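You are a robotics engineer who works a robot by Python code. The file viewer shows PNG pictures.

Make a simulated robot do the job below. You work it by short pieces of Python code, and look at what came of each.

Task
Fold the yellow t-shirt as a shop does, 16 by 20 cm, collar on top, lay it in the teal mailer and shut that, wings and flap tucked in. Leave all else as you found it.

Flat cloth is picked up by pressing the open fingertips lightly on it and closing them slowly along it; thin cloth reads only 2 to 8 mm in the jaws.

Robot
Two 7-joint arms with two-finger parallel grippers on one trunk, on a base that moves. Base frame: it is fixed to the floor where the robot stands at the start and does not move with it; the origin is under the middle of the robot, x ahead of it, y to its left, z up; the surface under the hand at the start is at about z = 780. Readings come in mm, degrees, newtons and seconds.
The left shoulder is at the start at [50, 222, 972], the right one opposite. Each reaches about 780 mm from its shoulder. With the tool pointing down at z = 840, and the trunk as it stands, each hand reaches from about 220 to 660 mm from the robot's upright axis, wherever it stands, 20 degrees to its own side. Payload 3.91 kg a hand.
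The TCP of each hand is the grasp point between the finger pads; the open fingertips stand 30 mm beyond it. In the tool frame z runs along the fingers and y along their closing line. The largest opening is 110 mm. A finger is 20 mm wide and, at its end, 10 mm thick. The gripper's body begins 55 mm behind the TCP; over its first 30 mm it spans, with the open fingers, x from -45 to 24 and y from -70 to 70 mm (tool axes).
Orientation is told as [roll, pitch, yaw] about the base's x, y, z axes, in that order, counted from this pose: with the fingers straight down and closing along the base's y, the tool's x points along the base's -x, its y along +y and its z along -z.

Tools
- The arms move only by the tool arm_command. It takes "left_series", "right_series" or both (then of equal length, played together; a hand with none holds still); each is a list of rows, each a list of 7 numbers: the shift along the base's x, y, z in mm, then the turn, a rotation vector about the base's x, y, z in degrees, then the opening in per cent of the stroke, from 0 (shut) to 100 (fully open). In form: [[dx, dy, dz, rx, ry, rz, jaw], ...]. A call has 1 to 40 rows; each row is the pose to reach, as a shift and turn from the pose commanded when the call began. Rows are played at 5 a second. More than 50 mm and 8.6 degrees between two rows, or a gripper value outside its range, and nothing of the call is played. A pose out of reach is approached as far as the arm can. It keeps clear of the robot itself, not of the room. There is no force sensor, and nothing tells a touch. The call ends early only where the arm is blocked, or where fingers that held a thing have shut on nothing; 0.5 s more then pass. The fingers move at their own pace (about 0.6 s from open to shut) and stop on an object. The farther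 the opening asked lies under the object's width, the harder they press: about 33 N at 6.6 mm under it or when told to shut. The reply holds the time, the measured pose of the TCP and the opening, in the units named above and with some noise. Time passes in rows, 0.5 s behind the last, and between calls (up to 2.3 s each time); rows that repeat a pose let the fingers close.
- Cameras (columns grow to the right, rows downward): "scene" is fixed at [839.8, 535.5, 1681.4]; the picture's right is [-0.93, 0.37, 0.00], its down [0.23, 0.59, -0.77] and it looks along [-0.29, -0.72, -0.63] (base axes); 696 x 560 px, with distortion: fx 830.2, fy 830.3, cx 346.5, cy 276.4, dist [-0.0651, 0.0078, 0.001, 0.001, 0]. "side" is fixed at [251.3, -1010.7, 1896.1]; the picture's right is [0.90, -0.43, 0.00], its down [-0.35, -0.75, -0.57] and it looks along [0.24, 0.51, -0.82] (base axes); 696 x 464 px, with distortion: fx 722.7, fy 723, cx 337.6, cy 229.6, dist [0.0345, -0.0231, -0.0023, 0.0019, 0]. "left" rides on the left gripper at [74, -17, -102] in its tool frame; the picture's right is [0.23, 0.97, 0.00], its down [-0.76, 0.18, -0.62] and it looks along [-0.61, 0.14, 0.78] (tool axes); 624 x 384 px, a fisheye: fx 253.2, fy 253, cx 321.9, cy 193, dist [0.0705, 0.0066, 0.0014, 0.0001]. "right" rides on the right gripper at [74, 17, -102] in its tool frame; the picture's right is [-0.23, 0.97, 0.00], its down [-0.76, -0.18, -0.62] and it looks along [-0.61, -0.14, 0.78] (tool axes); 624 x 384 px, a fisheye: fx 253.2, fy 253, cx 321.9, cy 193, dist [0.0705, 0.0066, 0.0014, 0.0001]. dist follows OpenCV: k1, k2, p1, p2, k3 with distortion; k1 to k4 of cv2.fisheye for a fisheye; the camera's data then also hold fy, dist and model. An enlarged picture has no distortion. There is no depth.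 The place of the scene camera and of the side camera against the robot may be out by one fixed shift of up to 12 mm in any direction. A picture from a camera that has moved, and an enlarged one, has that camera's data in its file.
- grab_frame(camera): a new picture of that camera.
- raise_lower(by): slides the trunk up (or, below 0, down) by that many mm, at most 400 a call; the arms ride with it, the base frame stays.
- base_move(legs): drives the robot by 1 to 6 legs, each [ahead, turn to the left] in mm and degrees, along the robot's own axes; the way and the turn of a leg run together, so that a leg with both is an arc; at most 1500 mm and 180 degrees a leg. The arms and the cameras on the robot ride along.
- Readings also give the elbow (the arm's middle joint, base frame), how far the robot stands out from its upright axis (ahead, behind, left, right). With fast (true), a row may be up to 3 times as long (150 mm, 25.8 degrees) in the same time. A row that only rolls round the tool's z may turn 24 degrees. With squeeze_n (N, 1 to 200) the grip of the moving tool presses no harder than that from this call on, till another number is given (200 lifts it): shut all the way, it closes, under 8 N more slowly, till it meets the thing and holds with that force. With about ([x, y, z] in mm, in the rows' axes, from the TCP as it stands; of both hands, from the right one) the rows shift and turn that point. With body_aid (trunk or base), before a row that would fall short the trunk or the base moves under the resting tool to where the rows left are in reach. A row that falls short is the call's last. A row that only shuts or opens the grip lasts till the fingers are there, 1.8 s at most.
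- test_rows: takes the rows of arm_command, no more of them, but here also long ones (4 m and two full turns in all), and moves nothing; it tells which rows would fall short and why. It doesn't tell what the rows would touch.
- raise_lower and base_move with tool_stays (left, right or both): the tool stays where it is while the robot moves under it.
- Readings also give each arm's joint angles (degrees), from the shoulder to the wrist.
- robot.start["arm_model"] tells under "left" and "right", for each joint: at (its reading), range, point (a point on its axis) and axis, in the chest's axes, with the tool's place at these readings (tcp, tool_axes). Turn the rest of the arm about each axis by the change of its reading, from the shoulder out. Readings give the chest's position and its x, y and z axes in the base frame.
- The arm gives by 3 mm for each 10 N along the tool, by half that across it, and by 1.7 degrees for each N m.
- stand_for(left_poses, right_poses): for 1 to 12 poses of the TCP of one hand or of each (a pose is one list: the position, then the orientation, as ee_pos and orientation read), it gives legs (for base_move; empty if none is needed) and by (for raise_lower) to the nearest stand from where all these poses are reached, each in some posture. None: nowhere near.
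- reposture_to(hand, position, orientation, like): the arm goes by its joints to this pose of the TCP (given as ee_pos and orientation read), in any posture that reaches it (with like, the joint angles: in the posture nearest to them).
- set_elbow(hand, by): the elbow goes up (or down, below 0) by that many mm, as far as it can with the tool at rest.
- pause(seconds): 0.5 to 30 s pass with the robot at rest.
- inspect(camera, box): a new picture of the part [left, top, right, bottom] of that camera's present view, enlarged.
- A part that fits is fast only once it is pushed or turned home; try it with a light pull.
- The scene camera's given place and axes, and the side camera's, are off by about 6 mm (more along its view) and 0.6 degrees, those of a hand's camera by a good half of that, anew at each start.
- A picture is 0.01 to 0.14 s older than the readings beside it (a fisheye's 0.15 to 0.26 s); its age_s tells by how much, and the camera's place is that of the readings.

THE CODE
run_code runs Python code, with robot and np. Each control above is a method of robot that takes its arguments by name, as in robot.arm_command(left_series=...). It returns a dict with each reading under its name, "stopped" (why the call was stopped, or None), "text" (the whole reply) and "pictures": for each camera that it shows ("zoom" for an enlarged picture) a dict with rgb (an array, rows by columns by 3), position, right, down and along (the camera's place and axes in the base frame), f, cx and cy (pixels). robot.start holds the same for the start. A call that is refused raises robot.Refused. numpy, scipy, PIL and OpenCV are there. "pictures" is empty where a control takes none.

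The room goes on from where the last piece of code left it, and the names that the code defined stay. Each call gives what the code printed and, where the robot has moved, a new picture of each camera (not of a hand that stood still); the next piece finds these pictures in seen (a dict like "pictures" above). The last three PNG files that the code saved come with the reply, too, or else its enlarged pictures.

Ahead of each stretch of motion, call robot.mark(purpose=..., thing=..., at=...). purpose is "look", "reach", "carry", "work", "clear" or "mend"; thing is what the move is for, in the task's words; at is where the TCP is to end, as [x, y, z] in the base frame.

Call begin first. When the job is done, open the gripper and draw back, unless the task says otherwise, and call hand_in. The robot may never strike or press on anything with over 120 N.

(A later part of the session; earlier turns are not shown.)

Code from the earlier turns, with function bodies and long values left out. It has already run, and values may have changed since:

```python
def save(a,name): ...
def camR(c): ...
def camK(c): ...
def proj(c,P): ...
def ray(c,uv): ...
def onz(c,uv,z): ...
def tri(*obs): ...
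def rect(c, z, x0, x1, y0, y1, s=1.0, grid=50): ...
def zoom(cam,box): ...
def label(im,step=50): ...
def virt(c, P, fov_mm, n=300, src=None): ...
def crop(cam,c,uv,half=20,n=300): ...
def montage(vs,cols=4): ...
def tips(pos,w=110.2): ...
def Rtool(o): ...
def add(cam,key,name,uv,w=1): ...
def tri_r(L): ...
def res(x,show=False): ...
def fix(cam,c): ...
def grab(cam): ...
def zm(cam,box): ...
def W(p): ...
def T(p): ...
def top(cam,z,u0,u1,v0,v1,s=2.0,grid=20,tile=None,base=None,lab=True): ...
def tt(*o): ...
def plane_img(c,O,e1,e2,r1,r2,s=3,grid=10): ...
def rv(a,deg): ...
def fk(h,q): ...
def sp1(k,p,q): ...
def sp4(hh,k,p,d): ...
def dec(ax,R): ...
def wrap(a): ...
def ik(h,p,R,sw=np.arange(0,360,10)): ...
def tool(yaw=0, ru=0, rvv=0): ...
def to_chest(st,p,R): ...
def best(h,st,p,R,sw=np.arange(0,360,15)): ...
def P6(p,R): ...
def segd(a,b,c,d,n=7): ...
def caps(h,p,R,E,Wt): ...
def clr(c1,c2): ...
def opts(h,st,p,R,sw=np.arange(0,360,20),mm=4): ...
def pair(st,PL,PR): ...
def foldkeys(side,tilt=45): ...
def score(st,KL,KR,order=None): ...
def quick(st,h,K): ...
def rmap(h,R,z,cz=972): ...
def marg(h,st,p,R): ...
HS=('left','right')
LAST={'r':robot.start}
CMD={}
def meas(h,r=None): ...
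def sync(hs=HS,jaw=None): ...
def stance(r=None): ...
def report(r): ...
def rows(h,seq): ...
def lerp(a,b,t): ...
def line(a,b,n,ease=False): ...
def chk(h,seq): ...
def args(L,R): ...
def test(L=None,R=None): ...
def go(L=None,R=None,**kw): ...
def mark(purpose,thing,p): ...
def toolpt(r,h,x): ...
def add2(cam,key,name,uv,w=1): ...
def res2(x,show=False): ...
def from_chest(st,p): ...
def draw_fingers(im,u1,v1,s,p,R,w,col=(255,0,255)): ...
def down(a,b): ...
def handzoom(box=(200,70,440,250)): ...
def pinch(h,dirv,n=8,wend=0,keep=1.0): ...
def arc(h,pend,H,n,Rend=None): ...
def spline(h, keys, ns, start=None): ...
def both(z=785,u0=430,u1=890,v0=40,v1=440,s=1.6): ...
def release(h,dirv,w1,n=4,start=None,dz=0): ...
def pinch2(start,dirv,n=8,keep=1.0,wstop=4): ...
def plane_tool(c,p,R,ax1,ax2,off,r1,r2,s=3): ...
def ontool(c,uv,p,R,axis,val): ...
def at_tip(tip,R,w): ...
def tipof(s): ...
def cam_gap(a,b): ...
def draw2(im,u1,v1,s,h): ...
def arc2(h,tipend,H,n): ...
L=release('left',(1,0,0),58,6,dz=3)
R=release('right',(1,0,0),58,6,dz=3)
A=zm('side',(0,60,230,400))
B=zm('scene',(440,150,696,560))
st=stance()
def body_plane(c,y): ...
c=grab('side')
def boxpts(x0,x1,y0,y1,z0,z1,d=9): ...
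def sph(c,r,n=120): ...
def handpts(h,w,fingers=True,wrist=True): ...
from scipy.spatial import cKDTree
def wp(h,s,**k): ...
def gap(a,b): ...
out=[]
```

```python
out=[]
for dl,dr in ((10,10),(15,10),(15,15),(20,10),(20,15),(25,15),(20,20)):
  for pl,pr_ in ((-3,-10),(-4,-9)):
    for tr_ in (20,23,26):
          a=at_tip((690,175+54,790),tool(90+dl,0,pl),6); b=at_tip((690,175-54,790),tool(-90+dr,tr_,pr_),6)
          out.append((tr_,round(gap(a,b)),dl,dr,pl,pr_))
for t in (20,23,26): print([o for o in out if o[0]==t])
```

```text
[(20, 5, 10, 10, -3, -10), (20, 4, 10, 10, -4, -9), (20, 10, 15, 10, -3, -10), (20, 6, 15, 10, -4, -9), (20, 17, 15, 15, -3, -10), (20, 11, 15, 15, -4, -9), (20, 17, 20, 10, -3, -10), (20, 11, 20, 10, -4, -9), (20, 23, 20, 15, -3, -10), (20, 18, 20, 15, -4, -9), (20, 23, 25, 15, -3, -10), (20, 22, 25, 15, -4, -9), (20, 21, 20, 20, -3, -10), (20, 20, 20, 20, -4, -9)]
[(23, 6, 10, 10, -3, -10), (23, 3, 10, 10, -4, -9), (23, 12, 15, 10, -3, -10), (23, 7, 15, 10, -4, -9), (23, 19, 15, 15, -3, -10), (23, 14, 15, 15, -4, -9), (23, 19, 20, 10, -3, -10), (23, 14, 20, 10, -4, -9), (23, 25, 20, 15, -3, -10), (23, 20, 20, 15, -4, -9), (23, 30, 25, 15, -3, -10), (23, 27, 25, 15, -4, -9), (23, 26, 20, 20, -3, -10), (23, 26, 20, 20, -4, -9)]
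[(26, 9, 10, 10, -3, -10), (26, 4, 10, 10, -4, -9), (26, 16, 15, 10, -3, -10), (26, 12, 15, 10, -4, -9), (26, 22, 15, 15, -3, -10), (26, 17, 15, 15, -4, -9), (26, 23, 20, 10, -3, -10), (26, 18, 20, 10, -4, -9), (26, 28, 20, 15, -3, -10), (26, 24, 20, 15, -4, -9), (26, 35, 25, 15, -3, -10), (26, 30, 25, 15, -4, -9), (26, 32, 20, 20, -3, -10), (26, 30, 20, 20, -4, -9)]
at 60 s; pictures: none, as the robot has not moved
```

```python
GL=tool(90+18,0,-3); GR=tool(-90+14,21,-10); SP=108
print('gap',gap(at_tip((690,175+54,790),GL,6),at_tip((690,175-54,790),GR,6)),gap(at_tip((670,175+54,790),GL,52),at_tip((670,175-54,790),GR,52)))
def pairpose(c,yaw,pitch=0,w=0,sp=None):
    Q=rv([0,0,1],yaw); Pm=rv([0,1,0],pitch); sp=sp or SP
    return at_tip(np.array(c)+Q@[0,sp/2,0],Q@Pm@GL,w),at_tip(np.array(c)+Q@[0,-sp/2,0],Q@Pm@GR,w)
HU,HZ=827.5,842.0; VL,VR=-144.0,-388.0; LL=203.0
def es(th): t=np.radians(th); return np.array([-np.cos(t),0,np.sin(t)])
def en(th): t=np.radians(th); return np.array([-np.sin(t),0,-np.cos(t)])
def frame(x,z): x=np.array(x,float); z=np.array(z,float); z/=np.linalg.norm(z); x=x-z*(x@z); x/=np.linalg.norm(x); return np.c_[x,np.cross(z,x),z]
def wingpose(h,th,phi,w,s=168,ww=33,alpha=5,tth=None):
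    sg=1 if h=='left' else -1; f=np.radians(phi); a=np.radians(alpha)
    ew=lambda t:np.cos(f)*np.array([0,sg,0])+np.sin(f)*en(t)
    tip=np.array([HU,VL if sg>0 else VR,HZ])+s*es(th)+ww*ew(th); t2=th if tth is None else tth
    return at_tip(tip,frame(-ew(t2),-(np.cos(a)*es(t2)+np.sin(a)*ew(t2))),w)
def flappose(h,th,psi,w,d=22,v=-266,tpsi=None,xs=None):
    ef=lambda p:np.cos(np.radians(p))*es(th)+np.sin(np.radians(p))*en(th)
    tip=np.array([HU,v,HZ])+LL*es(th)+d*ef(psi)
    return at_tip(tip,frame([0,xs or (-1 if h=='left' else 1),0],-ef(psi if tpsi is None else tpsi)),w)
KEY={}
for nm,c,pt in (('lay0',(714,-130,1005),5),('lay1',(714,-230,920),15),('lay2',(714,-325,800),15)):
    a,b=pairpose(c,-90,pt); KEY[nm+'L']=('left',a); KEY[nm+'R']=('right',b)
for h in HS:
    KEY['w0'+h[0]]=(h,wingpose(h,90,0,30,s=200,tth=68)); KEY['w1'+h[0]]=(h,wingpose(h,68,0,6)); KEY['w2'+h[0]]=(h,wingpose(h,68,130,6))
    KEY['f0'+h[0]]=(h,flappose(h,88,0,20,tpsi=22)); KEY['f1'+h[0]]=(h,flappose(h,88,60,6)); KEY['f2'+h[0]]=(h,flappose(h,90,120,6))
print(list(KEY))
for s2 in [(255,v0,hd,cz) for cz in (1070,1120) for v0,hd in ((-100,-25),(-140,-20),(-180,-20),(-180,-10),(-220,-5))]:
    print(s2,[round(marg(h,s2,*k[:2])) for h,k in KEY.values()])
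```

```text
gap 19.65963800110758 19.65963800110758
['lay0L', 'lay0R', 'lay1L', 'lay1R', 'lay2L', 'lay2R', 'w0l', 'w1l', 'w2l', 'f0l', 'f1l', 'f2l', 'w0r', 'w1r', 'w2r', 'f0r', 'f1r', 'f2r']
(255, -100, -25, 1070) [23, 15, 22, 38, -9, 37, 30, 30, 31, 27, 25, 26, 24, 39, 42, 14, 36, 36]
(255, -140, -20, 1070) [24, 13, 23, 36, 10, 32, 30, 32, 31, 28, 28, 28, 34, 40, 40, 18, 35, 37]
(255, -180, -20, 1070) [23, 5, 25, 30, 22, 33, 28, 29, 28, 29, 28, 28, 32, 41, 40, 11, 31, 30]
(255, -180, -10, 1070) [24, 16, 23, 31, -9, 24, 33, 36, 33, 26, 31, 32, 39, 37, 36, 28, 36, 42]
(255, -220, -5, 1070) [23, 13, 24, 32, 2, 22, 33, 37, 32, 27, 33, 34, 38, 36, 34, 29, 36, 40]
(255, -100, -25, 1120) [28, 15, 27, 37, -9, 40, 32, 28, 28, 32, 26, 31, 30, 43, 45, 18, 29, 35]
(255, -140, -20, 1120) [28, 13, 28, 35, 5, 35, 34, 28, 30, 34, 29, 33, 38, 43, 43, 21, 29, 35]
(255, -180, -20, 1120) [26, 5, 28, 30, 21, 37, 34, 25, 26, 34, 28, 36, 35, 44, 42, 15, 28, 29]
(255, -180, -10, 1120) [30, 16, 24, 30, -9, 27, 37, 34, 34, 29, 29, 32, 40, 41, 38, 30, 29, 41]
(255, -220, -5, 1120) [30, 13, 24, 31, -9, 25, 39, 36, 35, 30, 31, 34, 38, 40, 36, 31, 31, 39]
at 60 s; pictures: none, as the robot has not moved
```

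```python
mark('clear','yellow t-shirt',CMD['left'][0]+[0,0,100])
r=robot.raise_lower(by=100)
LAST['r']=r; sync(); report(r); print(r['stands out'])
P_={h:grab(h) for h in HS}
save(np.hstack([top(h,797,600,890,40,320,2.2,tile=160) for h in HS]),'a.png')
save(both(797,u0=600,u1=890,v0=40,v1=320,s=2.2),'b.png')
```

```text
t 61.9 stopped None stance (np.float64(199.7), np.float64(168.5), np.float64(-1.1), np.float64(1071.5))
  left [800.9 245.4 939.3] z [ 0.07 -0.29 -0.95] y [-1.    0.   -0.07] w 58.3  cmd-err [0. 0. 0.] [0. 0. 0.] q [104, 16, -110, 52, -57, 73, -59]
  right [805.7 103.2 944.1] z [ 0.07  0.29 -0.96] y [1.   0.   0.07] w 57.6  cmd-err [0. 0. 0.] [0. 0. 0.] q [105, 7, -116, 43, -49, 74, -63]
[660.0, 290.0, 360.0, 310.0]
at 62 s; pictures: scene, right, left, side, a.png, b.png
```

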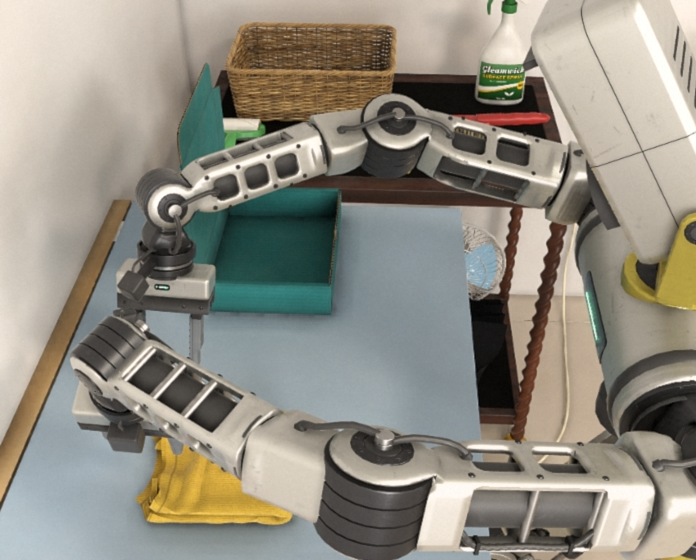

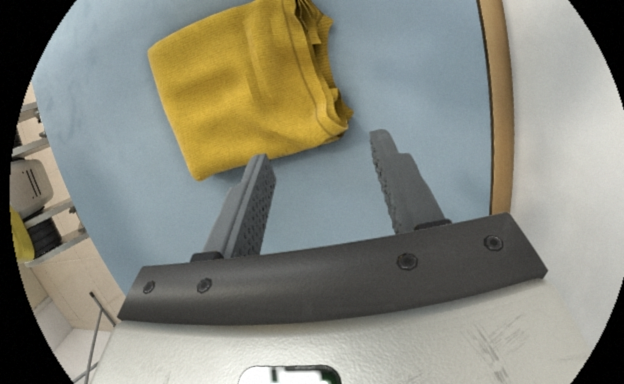

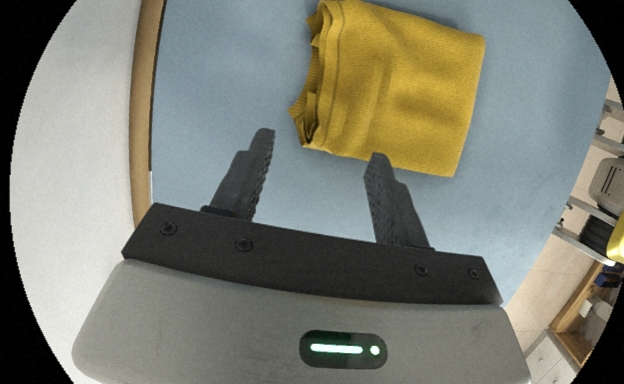

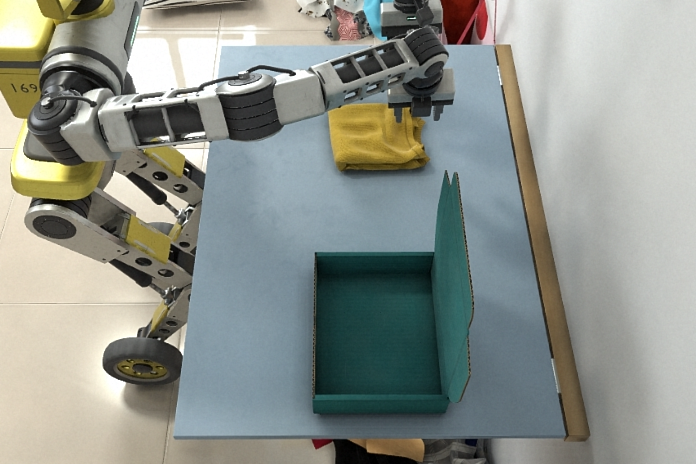

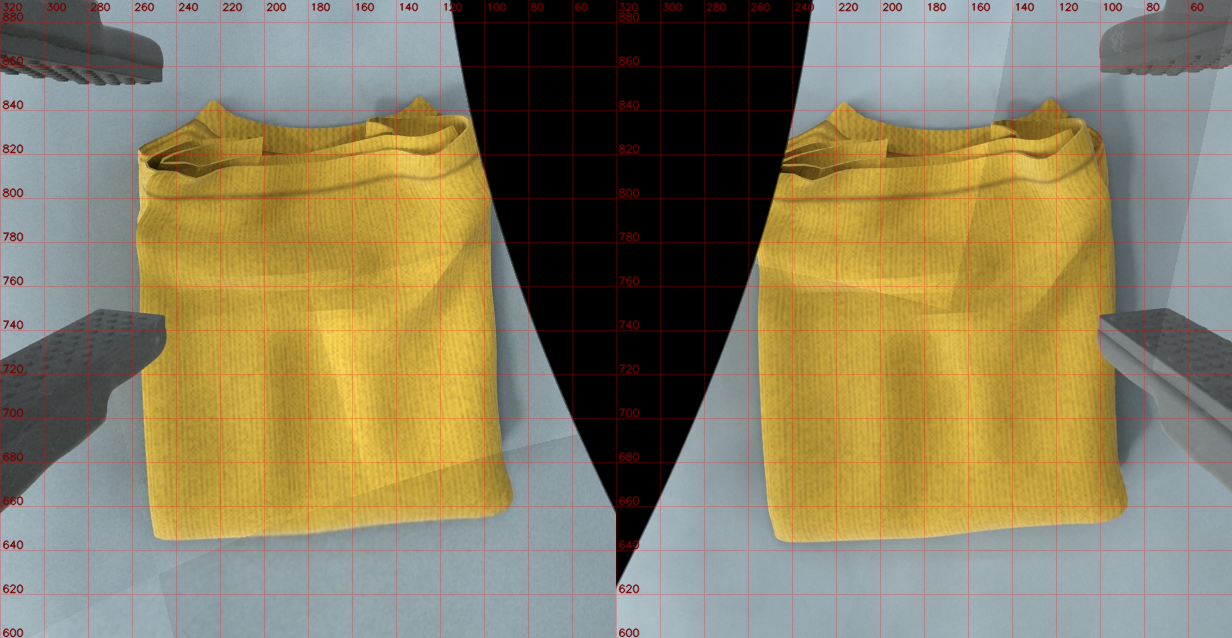

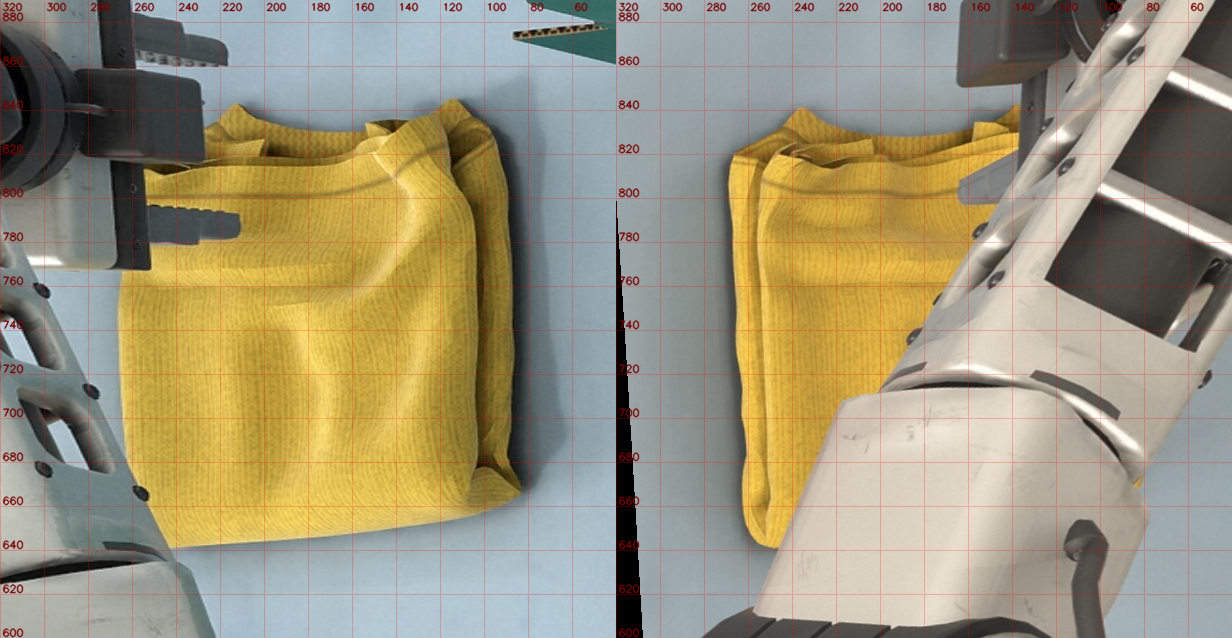

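```python
hL=at_tip((660.5,221.5,838),GL,51); hR=at_tip((669.5,115,842),GR,51)
L=spline('left',[at_tip((720,250,880),tool(102,-8,-3),54),hL],[4,4]); R=spline('right',[at_tip((720,100,880),tool(-80,20,-8),54),hR],[4,4])
print([round(gap(a,b)) for a,b in zip(L,R)])
st=stance()
dL=at_tip((660.5,221.5,784),GL,51); dR=at_tip((669.5,115,788.5),GR,51); print(gap(dL,dR))
test(L+[dL,at_tip((685,229,784),GL,0),at_tip((740,229,950),GL,0),at_tip((640,225,1020),GL,0)],R+[dR,at_tip((694,121,788),GR,0),at_tip((749,121,950),GR,0),at_tip((649,117,1020),GR,0)])
```

```text
[16, 23, 29, 34, 32, 25, 18, 13]
13.140552478163977
left 12 max step [174.9   3.8]
right 12 max step [171.1   3.1]
every row is in reach
at 62 s; pictures: scene, side
```

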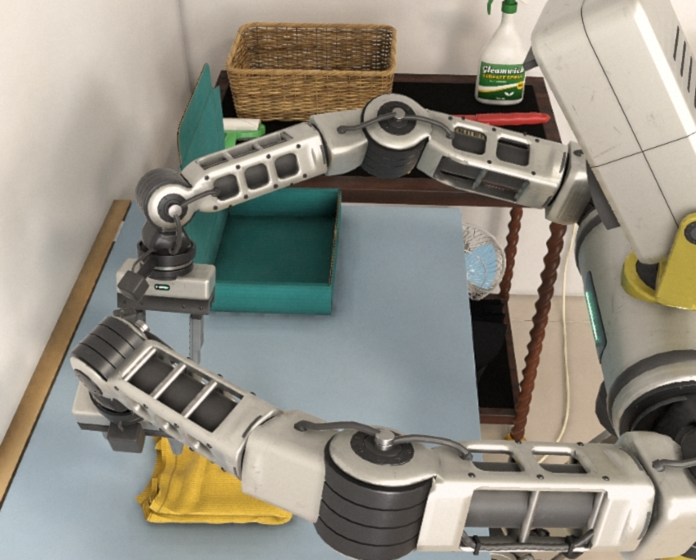

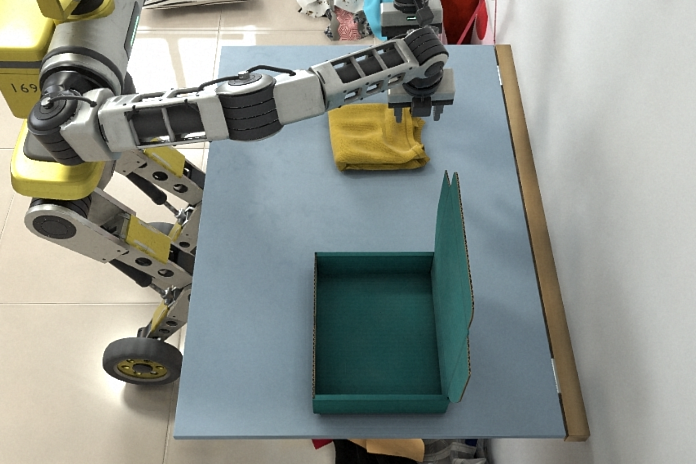

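```python
GL=tool(111,0,-3); GR=tool(-73,21,-10)
hL=at_tip((660,221,838),GL,52); hR=at_tip((668.5,113,842),GR,52)
L=spline('left',[at_tip((720,250,880),tool(104,-8,-3),54),hL],[4,4]); R=spline('right',[at_tip((720,100,880),tool(-79,20,-8),54),hR],[4,4])
print([round(gap(a,b)) for a,b in zip(L,R)])
mark('reach','yellow t-shirt',at_tip((660,221,784),GL,52)[0])
r=go(L,R)
ims=[]
for h in HS:
    im=top(h,797,610,760,60,280,2.8,grid=10,tile=200)
    for k in HS: draw2(im,760,280,2.8,k)
    ims.append(im)
save(np.hstack(ims),'a.png')
```

```text
[16, 24, 31, 38, 36, 31, 25, 20]
t 64.0 stopped None stance (np.float64(199.5), np.float64(168.6), np.float64(-1.1), np.float64(1071.4))
  left [658.6 221.6 868.7] z [ 0.06 -0.   -1.  ] y [-0.93 -0.36 -0.05] w 52.2  cmd-err [0.1 0.6 0.7] [-0.2 -0.4  0.1] q [114, 16, -125, 94, -69, 62, -2]
  right [663.8 103.  871. ] z [ 0.16  0.36 -0.92] y [0.92 0.27 0.27] w 51.8  cmd-err [0.1 0.7 1.4] [ 0.2  0.2 -0. ] q [114, 28, -126, 102, -70, 40, -49]
  >> ["left joints allow a turn about the tool's z of: [170.0, -190.0]", "right joints allow a turn about the tool's z of: [240.0, -120.0]"]
at 64 s; pictures: scene, right, left, side, a.png
```

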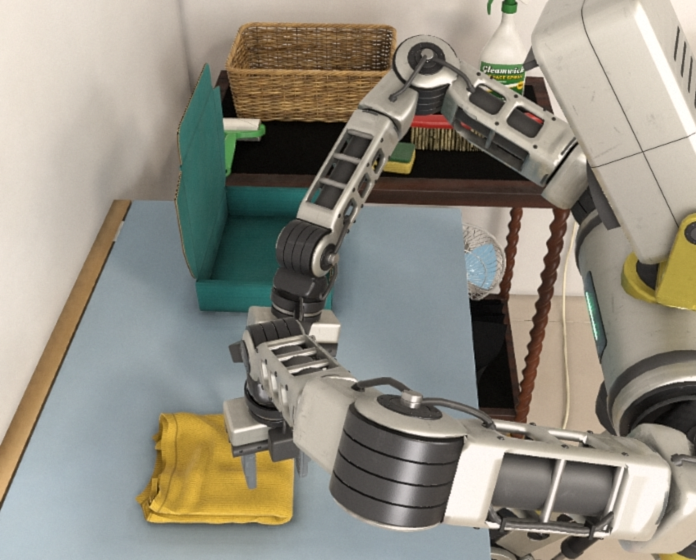

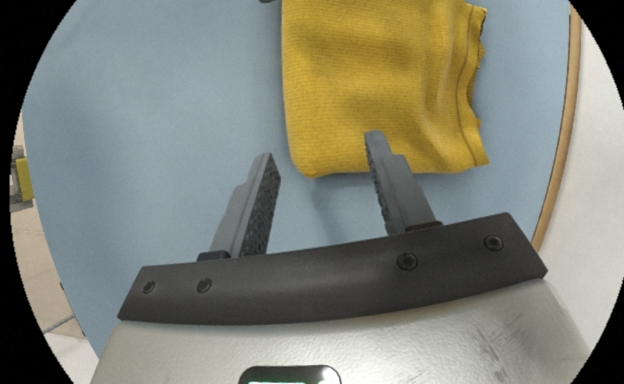

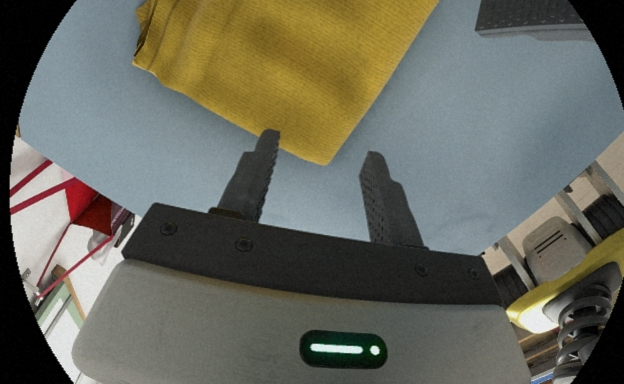

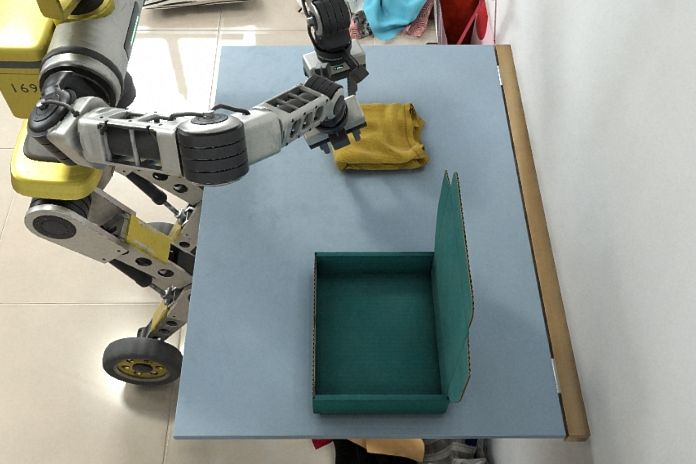

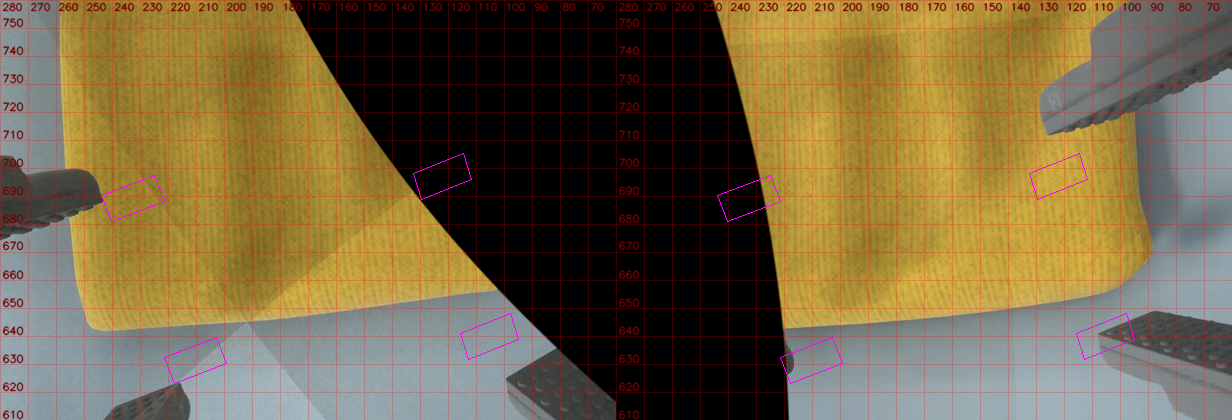

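```python
pL=at_tip((659.5,221,784),GL,52); pR=at_tip((668,113,787.5),GR,52)
def hdir(R):
    y=R[:,1].copy(); y[2]=0; y/=np.linalg.norm(y); return y if y[0]>0 else -y
def down2(a,b): return [lerp(a,b,t) for t in (0.35,0.62,0.82,0.94,1.0)]
L=down2(CMD['left'],pL); R=down2(CMD['right'],pR)
L+=[L[-1]]+pinch2(pL,hdir(GL),n=10,wstop=9); R+=[R[-1]]+pinch2(pR,hdir(GR),n=10,wstop=9)
r=go(L,R)
save(handzoom((200,20,440,240)),'a.png')
save(np.hstack([zm('side',(315,85,445,180))['rgb']]),'b.png'); save(zm('scene',(125,390,325,540))['rgb'],'c.png')
```

```text
t 72.7 stopped None stance (np.float64(198.8), np.float64(168.5), np.float64(-1.1), np.float64(1072.1))
  left [677.3 227.6 817.9] z [ 0.05 -0.01 -1.  ] y [-0.93 -0.36 -0.05] w 7.6  cmd-err [-0.7 -1.2  3.9] [-0.3 -0.1  0. ] q [107, 15, -127, 88, -72, 58, -4]
  right [683.6 109.8 818.5] z [ 0.16  0.37 -0.91] y [0.92 0.27 0.27] w 9.0  cmd-err [-0.1  1.5  3.4] [0.8 0.  0.1] q [104, 26, -124, 95, -75, 38, -50]
  >> ["left joints allow a turn about the tool's z of: [170.0, -180.0]", "right joints allow a turn about the tool's z of: [240.0, -120.0]"]
at 73 s; pictures: scene, right, left, side, a.png, b.png, c.png
```

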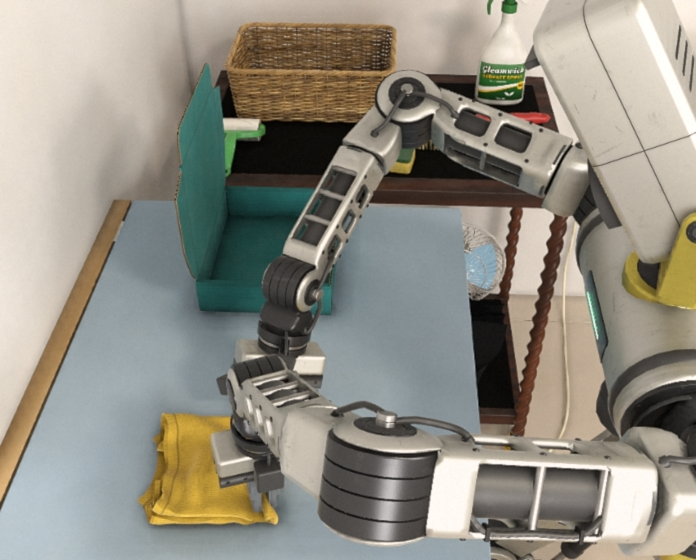

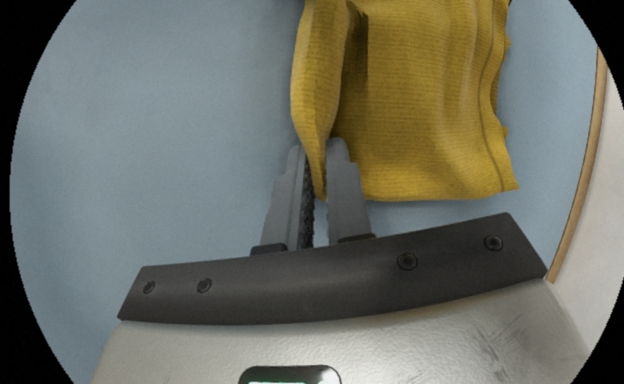

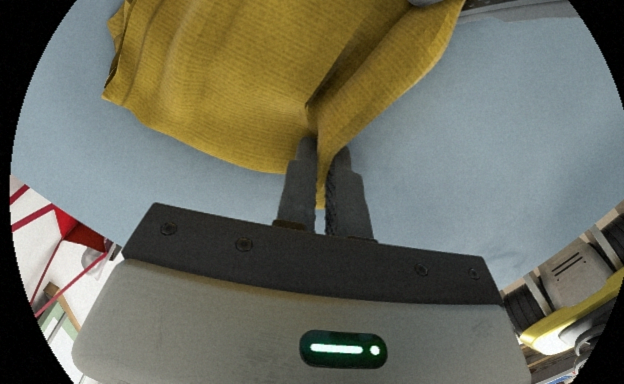

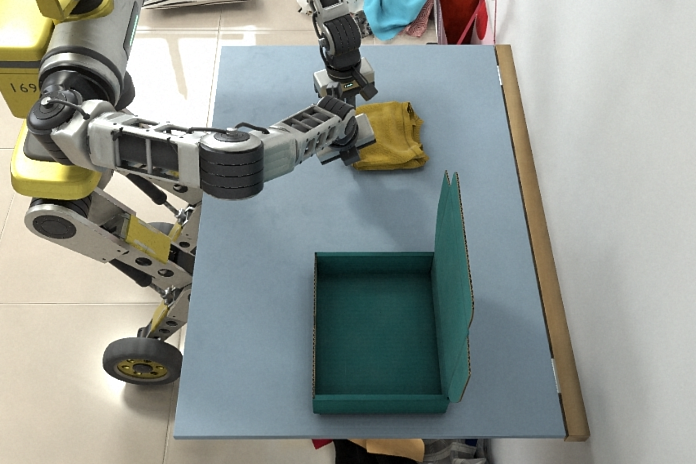

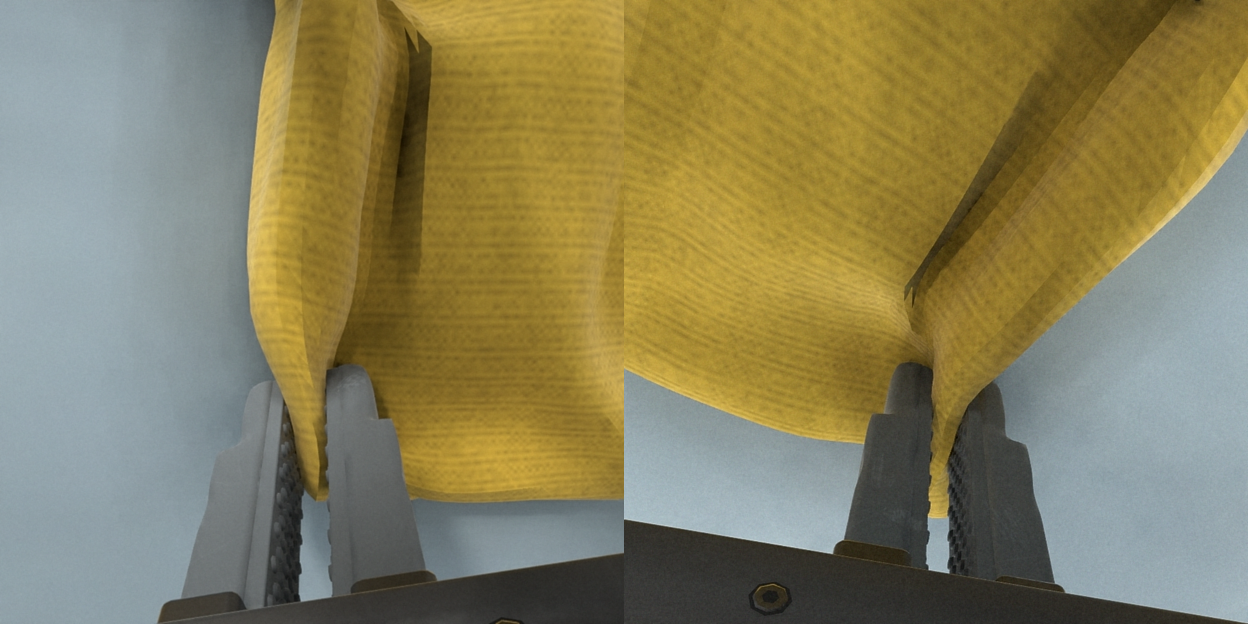

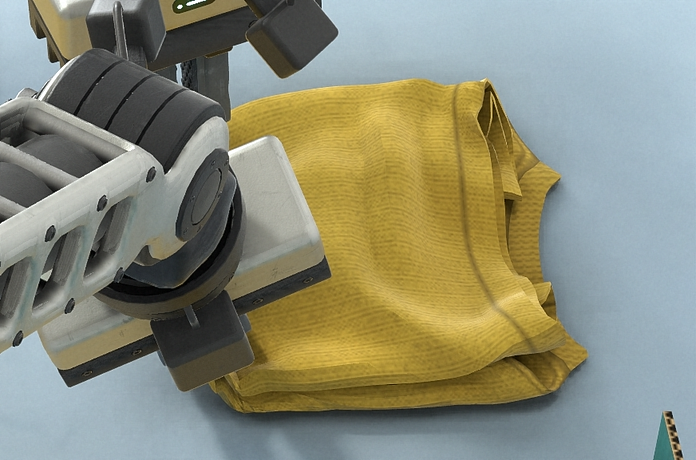

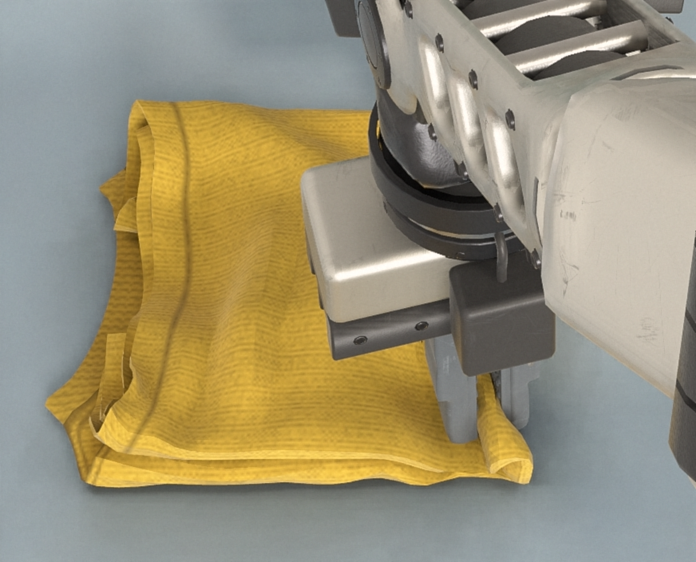

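```python
def shifted(s,d,R=None,w=None): return (np.array(s[0])+d,s[1] if R is None else R,s[2] if w is None else w)
offs=[(12,0,55),(35,0,125),(32,0,180),(-35,0,235)]
L=spline('left',[shifted(CMD['left'],o) for o in offs],[4,4,4,6]); R=spline('right',[shifted(CMD['right'],o) for o in offs],[4,4,4,6])
tr=robot.test_rows(**args(L,R))['text']; print(tr)
assert tr.startswith('every')
mark('carry','yellow t-shirt',(768,-325,832))
r=go(L,R)
save(np.hstack([zm('side',(270,20,430,180))['rgb']]),'b.png'); save(zm('scene',(150,280,400,530))['rgb'],'c.png')
```

```text
every row is in reach
t 76.8 stopped None stance (np.float64(199.7), np.float64(168.4), np.float64(-1.1), np.float64(1071.8))
  left [ 642.5  228.3 1049.5] z [ 0.05 -0.   -1.  ] y [-0.93 -0.36 -0.05] w 7.2  cmd-err [-0.5 -0.4  0.5] [-0.2 -0.1  0.1] q [131, 20, -114, 90, -54, 83, -8]
  right [ 648.9  108.6 1050.7] z [ 0.16  0.36 -0.92] y [0.93 0.27 0.27] w 8.6  cmd-err [0.1 0.3 0.6] [ 0.4  0.2 -0.2] q [127, 32, -109, 98, -56, 65, -50]
  >> ["left joints allow a turn about the tool's z of: [170.0, -200.0]", "right joints allow a turn about the tool's z of: [250.0, -130.0]"]
at 77 s; pictures: scene, right, left, side, b.png, c.png
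```

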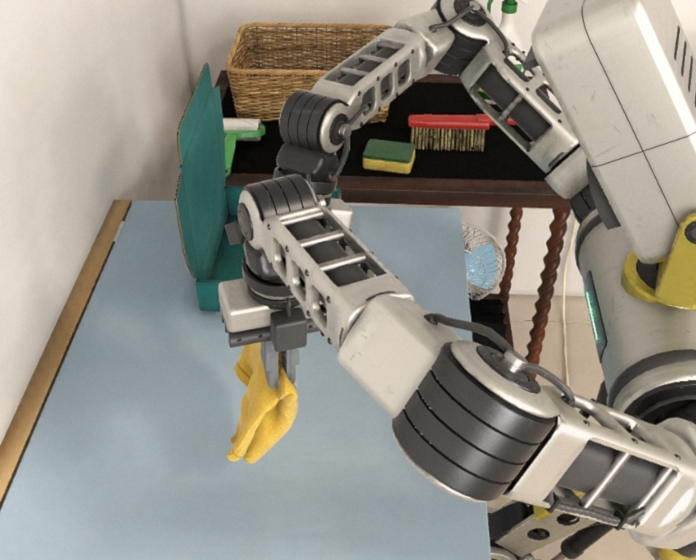

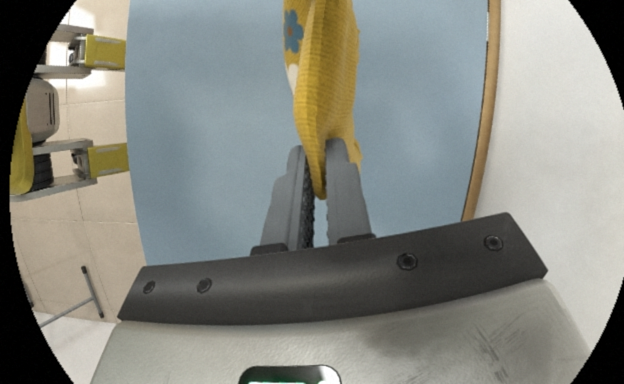

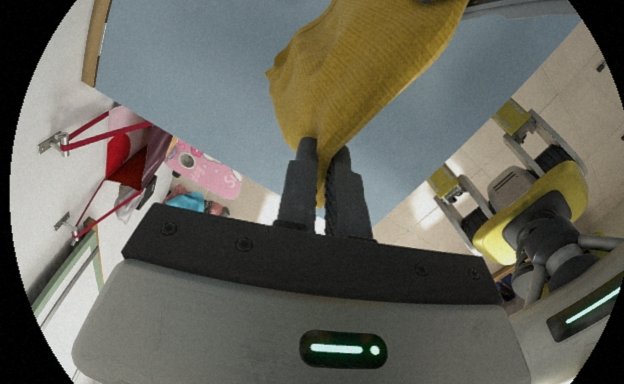

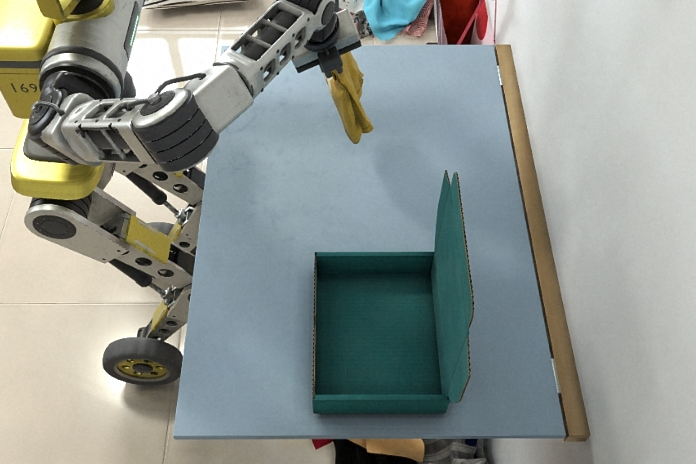

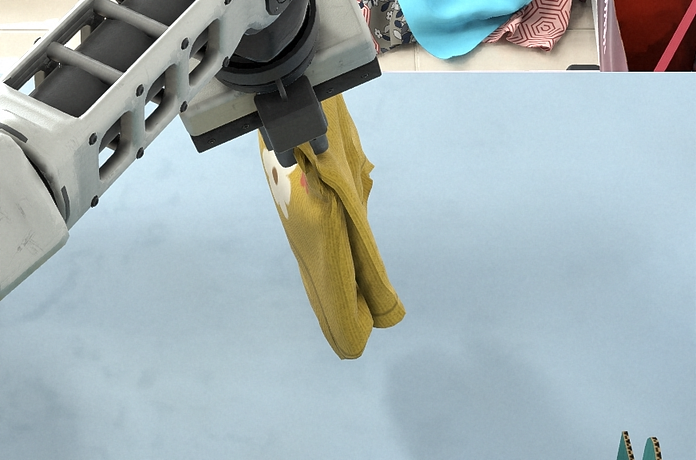

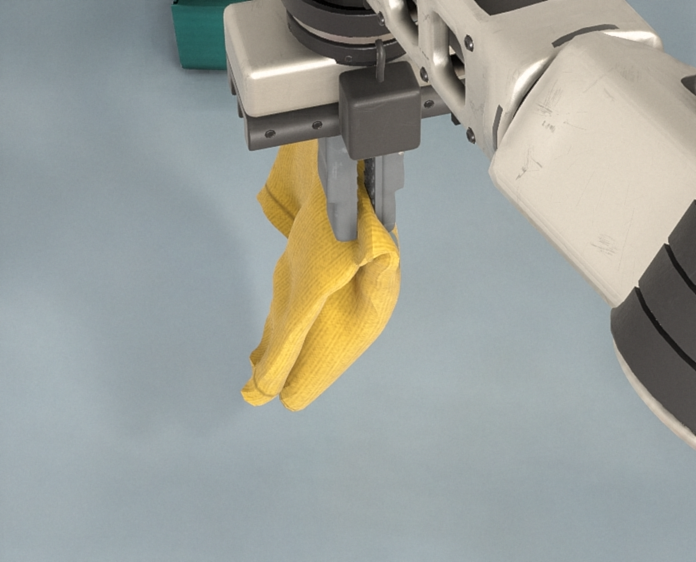

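```python
TL,TR=tipof(CMD['left']),tipof(CMD['right']); C0=(TL+TR)/2; dLr,dRr=TL-C0,TR-C0; dLr[2]=0; dRr[2]=2.0
print(C0,dLr,dRr)
def pp(c,yaw,pitch=0,w=0):
    Q=rv([0,0,1],yaw); Pm=rv([0,1,0],pitch)
    return at_tip(np.array(c)+Q@dLr,Q@Pm@GL,w),at_tip(np.array(c)+Q@dRr,Q@Pm@GR,w)
LAY=[((712,-100,972),14),((713,-150,958),14),((713,-200,925),13),((713,-260,868),12),((713,-300,825),10),((713,-326,803),10)]
for s2 in [(u0,v0,hd,1072) for u0 in (255,270) for v0,hd in ((-120,-25),(-140,-20),(-160,-20),(-160,-15),(-180,-15),(-180,-10))]:
    m=[]
    for c,pt in (LAY[0],LAY[1],LAY[-1],((713,-345,815),10)):
        a,b=pp(c,-96,pt); m+=[round(marg('left',s2,*a[:2])),round(marg('right',s2,*b[:2]))]
    print(s2,m)
for c,pt in LAY:
    a,b=pp(c,-96,pt); A_=wp('left',a); B_=wp('right',b); print(c,'max u',A_[:,0].max().round(),'gap',round(gap(a,b)),'min u of right under rim',B_[B_[:,2]<845][:,0].min().round() if (B_[:,2]<845).any() else None)
def drive(s0,legs):
    u,v,h=s0[:3]; out=[]
    for d,t in legs:
        for k in range(20):
            h+=t/40; u+=d/20*np.cos(np.radians(h)); v+=d/20*np.sin(np.radians(h)); h+=t/40; out.append((u,v,h))
    return np.array(out)
path=drive(stance(),[[-130,0],[0,-65],[265,0],[120,47]])
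hip=np.array([[25,200],[-160,200],[25,-200]])
print(path[[19,39,59,79]].round(), max((rv([0,0,1],h)[:2,:2]@hip.T)[0].max()+u for u,v,h in path))
A=zm('side',(270,20,430,180)); B=zm('scene',(150,280,400,530))
def onv(c,uv,v):
    d=T(ray(c,uv))[0]; o=T(c['position']); return (o+d*(v-o[1])/d[1]).round()
print(onv(A,(350,358),97),onv(B,(295,410),256),onv(A,(398,325),100),onv(B,(258,404),256))
```

```text
[ 649.09342989  173.9038132  1020.75      ] [-4.52498984 54.81031112  0.        ] [  4.52498984 -54.81031112   2.        ]
(255, -120, -25, 1072) [21, 10, 23, 19, 21, 37, 15, 36]
(255, -140, -20, 1072) [22, 12, 23, 21, 17, 32, 10, 31]
(255, -160, -20, 1072) [21, 8, 23, 17, 22, 33, 17, 32]
(255, -160, -15, 1072) [22, 13, 23, 22, 12, 29, 5, 27]
(255, -180, -15, 1072) [22, 9, 23, 19, 18, 30, 12, 28]
(255, -180, -10, 1072) [22, 14, 23, 24, 7, 25, -9, 24]
(270, -120, -25, 1072) [22, 11, 23, 20, 23, 33, 18, 32]
(270, -140, -20, 1072) [22, 12, 24, 22, 19, 29, 13, 28]
(270, -160, -20, 1072) [22, 9, 24, 18, 24, 30, 19, 28]
(270, -160, -15, 1072) [23, 14, 24, 23, 14, 25, 9, 24]
(270, -180, -15, 1072) [23, 10, 24, 19, 20, 26, 15, 25]
(270, -180, -10, 1072) [23, 15, 24, 24, 10, 22, 4, 20]
(712, -100, 972) max u 814.0 gap 21 min u of right under rim None
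(713, -150, 958) max u 815.0 gap 21 min u of right under rim None
(713, -200, 925) max u 815.0 gap 21 min u of right under rim None
(713, -260, 868) max u 816.0 gap 21 min u of right under rim None
(713, -300, 825) max u 816.0 gap 21 min u of right under rim 636.0
(713, -326, 803) max u 816.0 gap 21 min u of right under rim 629.0
[[  70.  171.   -1.]
 [  70.  171.  -66.]
 [ 177.  -71.  -66.]
 [ 263. -150.  -19.]] 370.06580863719904
[686.  97. 860.] [682. 256. 907.] [716. 100. 889.] [701. 256. 911.]
at 78 s; pictures: 424_zoom.png, 425_zoom.png
```

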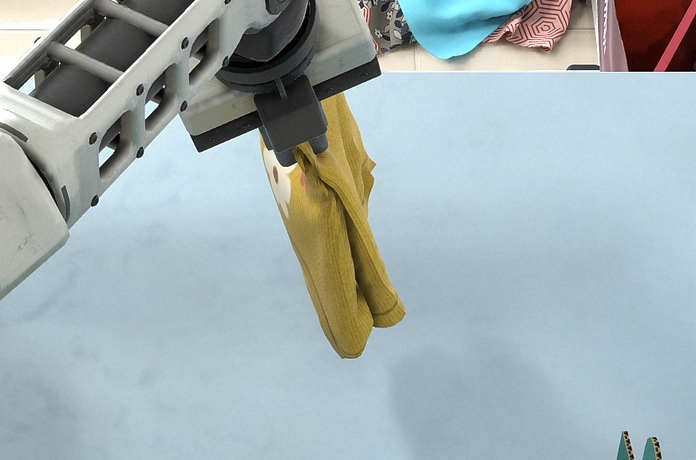

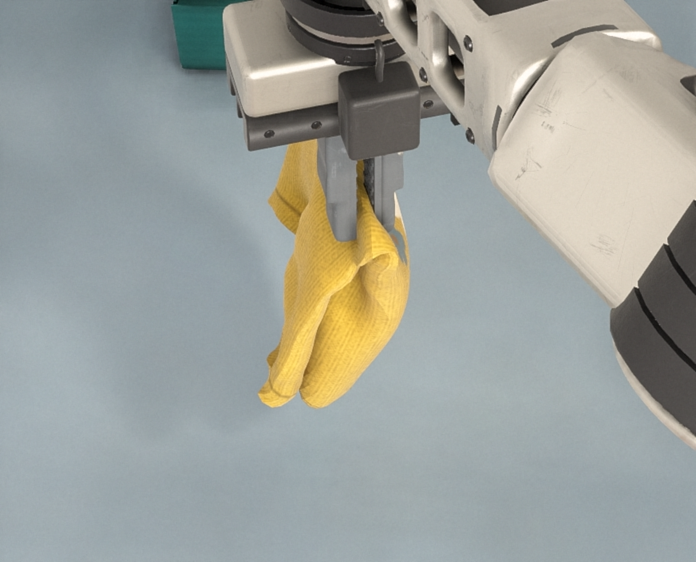

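```python
mark('carry','yellow t-shirt',(768,-325,832))
before={h:(CMD[h][0]-meas(h)[0],CMD[h][1]@meas(h)[1].T) for h in HS}
r=robot.base_move(legs=[[-130,0],[0,-65],[270,0],[120,47]])
LAST['r']=r; sync(); report(r); print(r['stands out'])
```

```text
t 91.3 stopped stopped in leg 4: the robot was blocked; the commanded pose is now the measured one stance (np.float64(228.0), np.float64(-133.3), np.float64(-36.3), np.float64(1071.8))
  left [ 625.2 -339.6 1049.8] z [ 0.04 -0.03 -1.  ] y [-0.97  0.24 -0.05] w 6.8  cmd-err [0. 0. 0.] [0. 0. 0.] q [131, 20, -114, 89, -54, 83, -8]
  right [ 560.9 -440.6 1051. ] z [ 0.34  0.21 -0.92] y [ 0.91 -0.32  0.27] w 7.6  cmd-err [0. 0. 0.] [0. 0. 0.] q [127, 32, -109, 98, -56, 65, -50]
  >> ['stopped in leg 4: the robot was blocked; the commanded pose is now the measured one']
[500.0, 290.0, 380.0, 430.0]
at 91 s; pictures: scene, right, left, side
```

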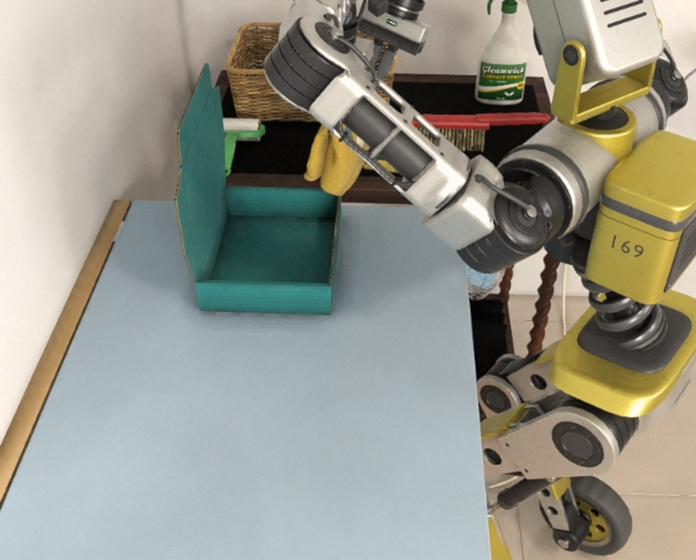

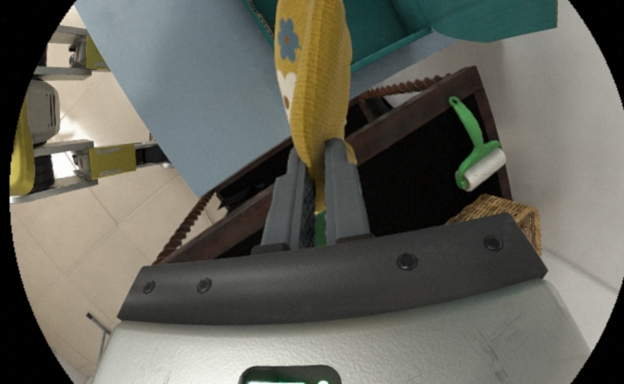

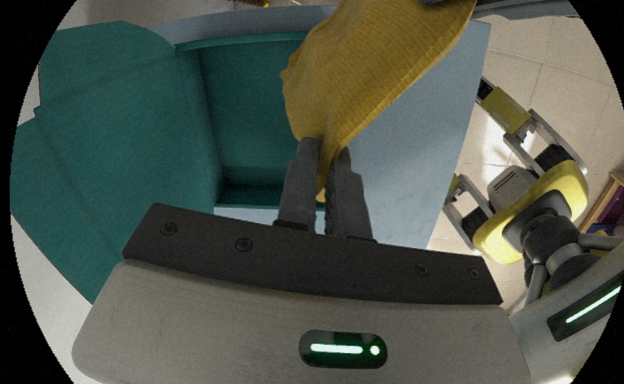

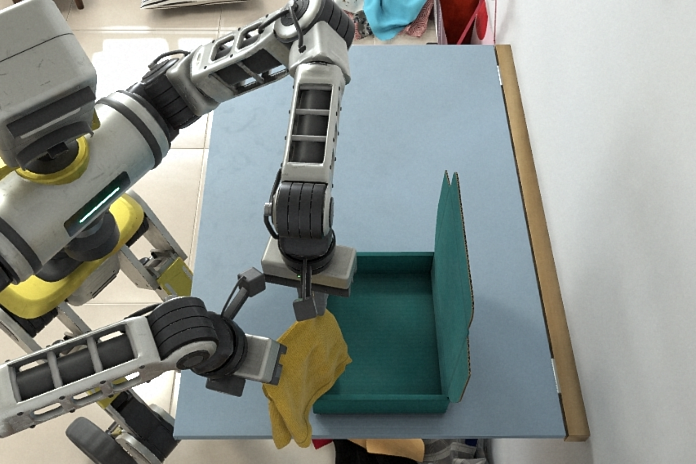

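```python
A=zm('scene',(440,280,696,560)); B=zm('side',(0,150,260,464)); 
Cc=zm('left',(430,40,600,280)); Dd=zm('right',(0,0,240,280))
save(np.hstack([label(A['rgb']),label(np.vstack([B['rgb'],np.zeros((102,696,3),np.uint8)]))]),'a.png')
save(np.hstack([label(Cc['rgb']),label(Dd['rgb'])]),'b.png')
save(handzoom((200,20,440,240)),'c.png')
```

```text
at 93 s; pictures: a.png, b.png, c.png
```

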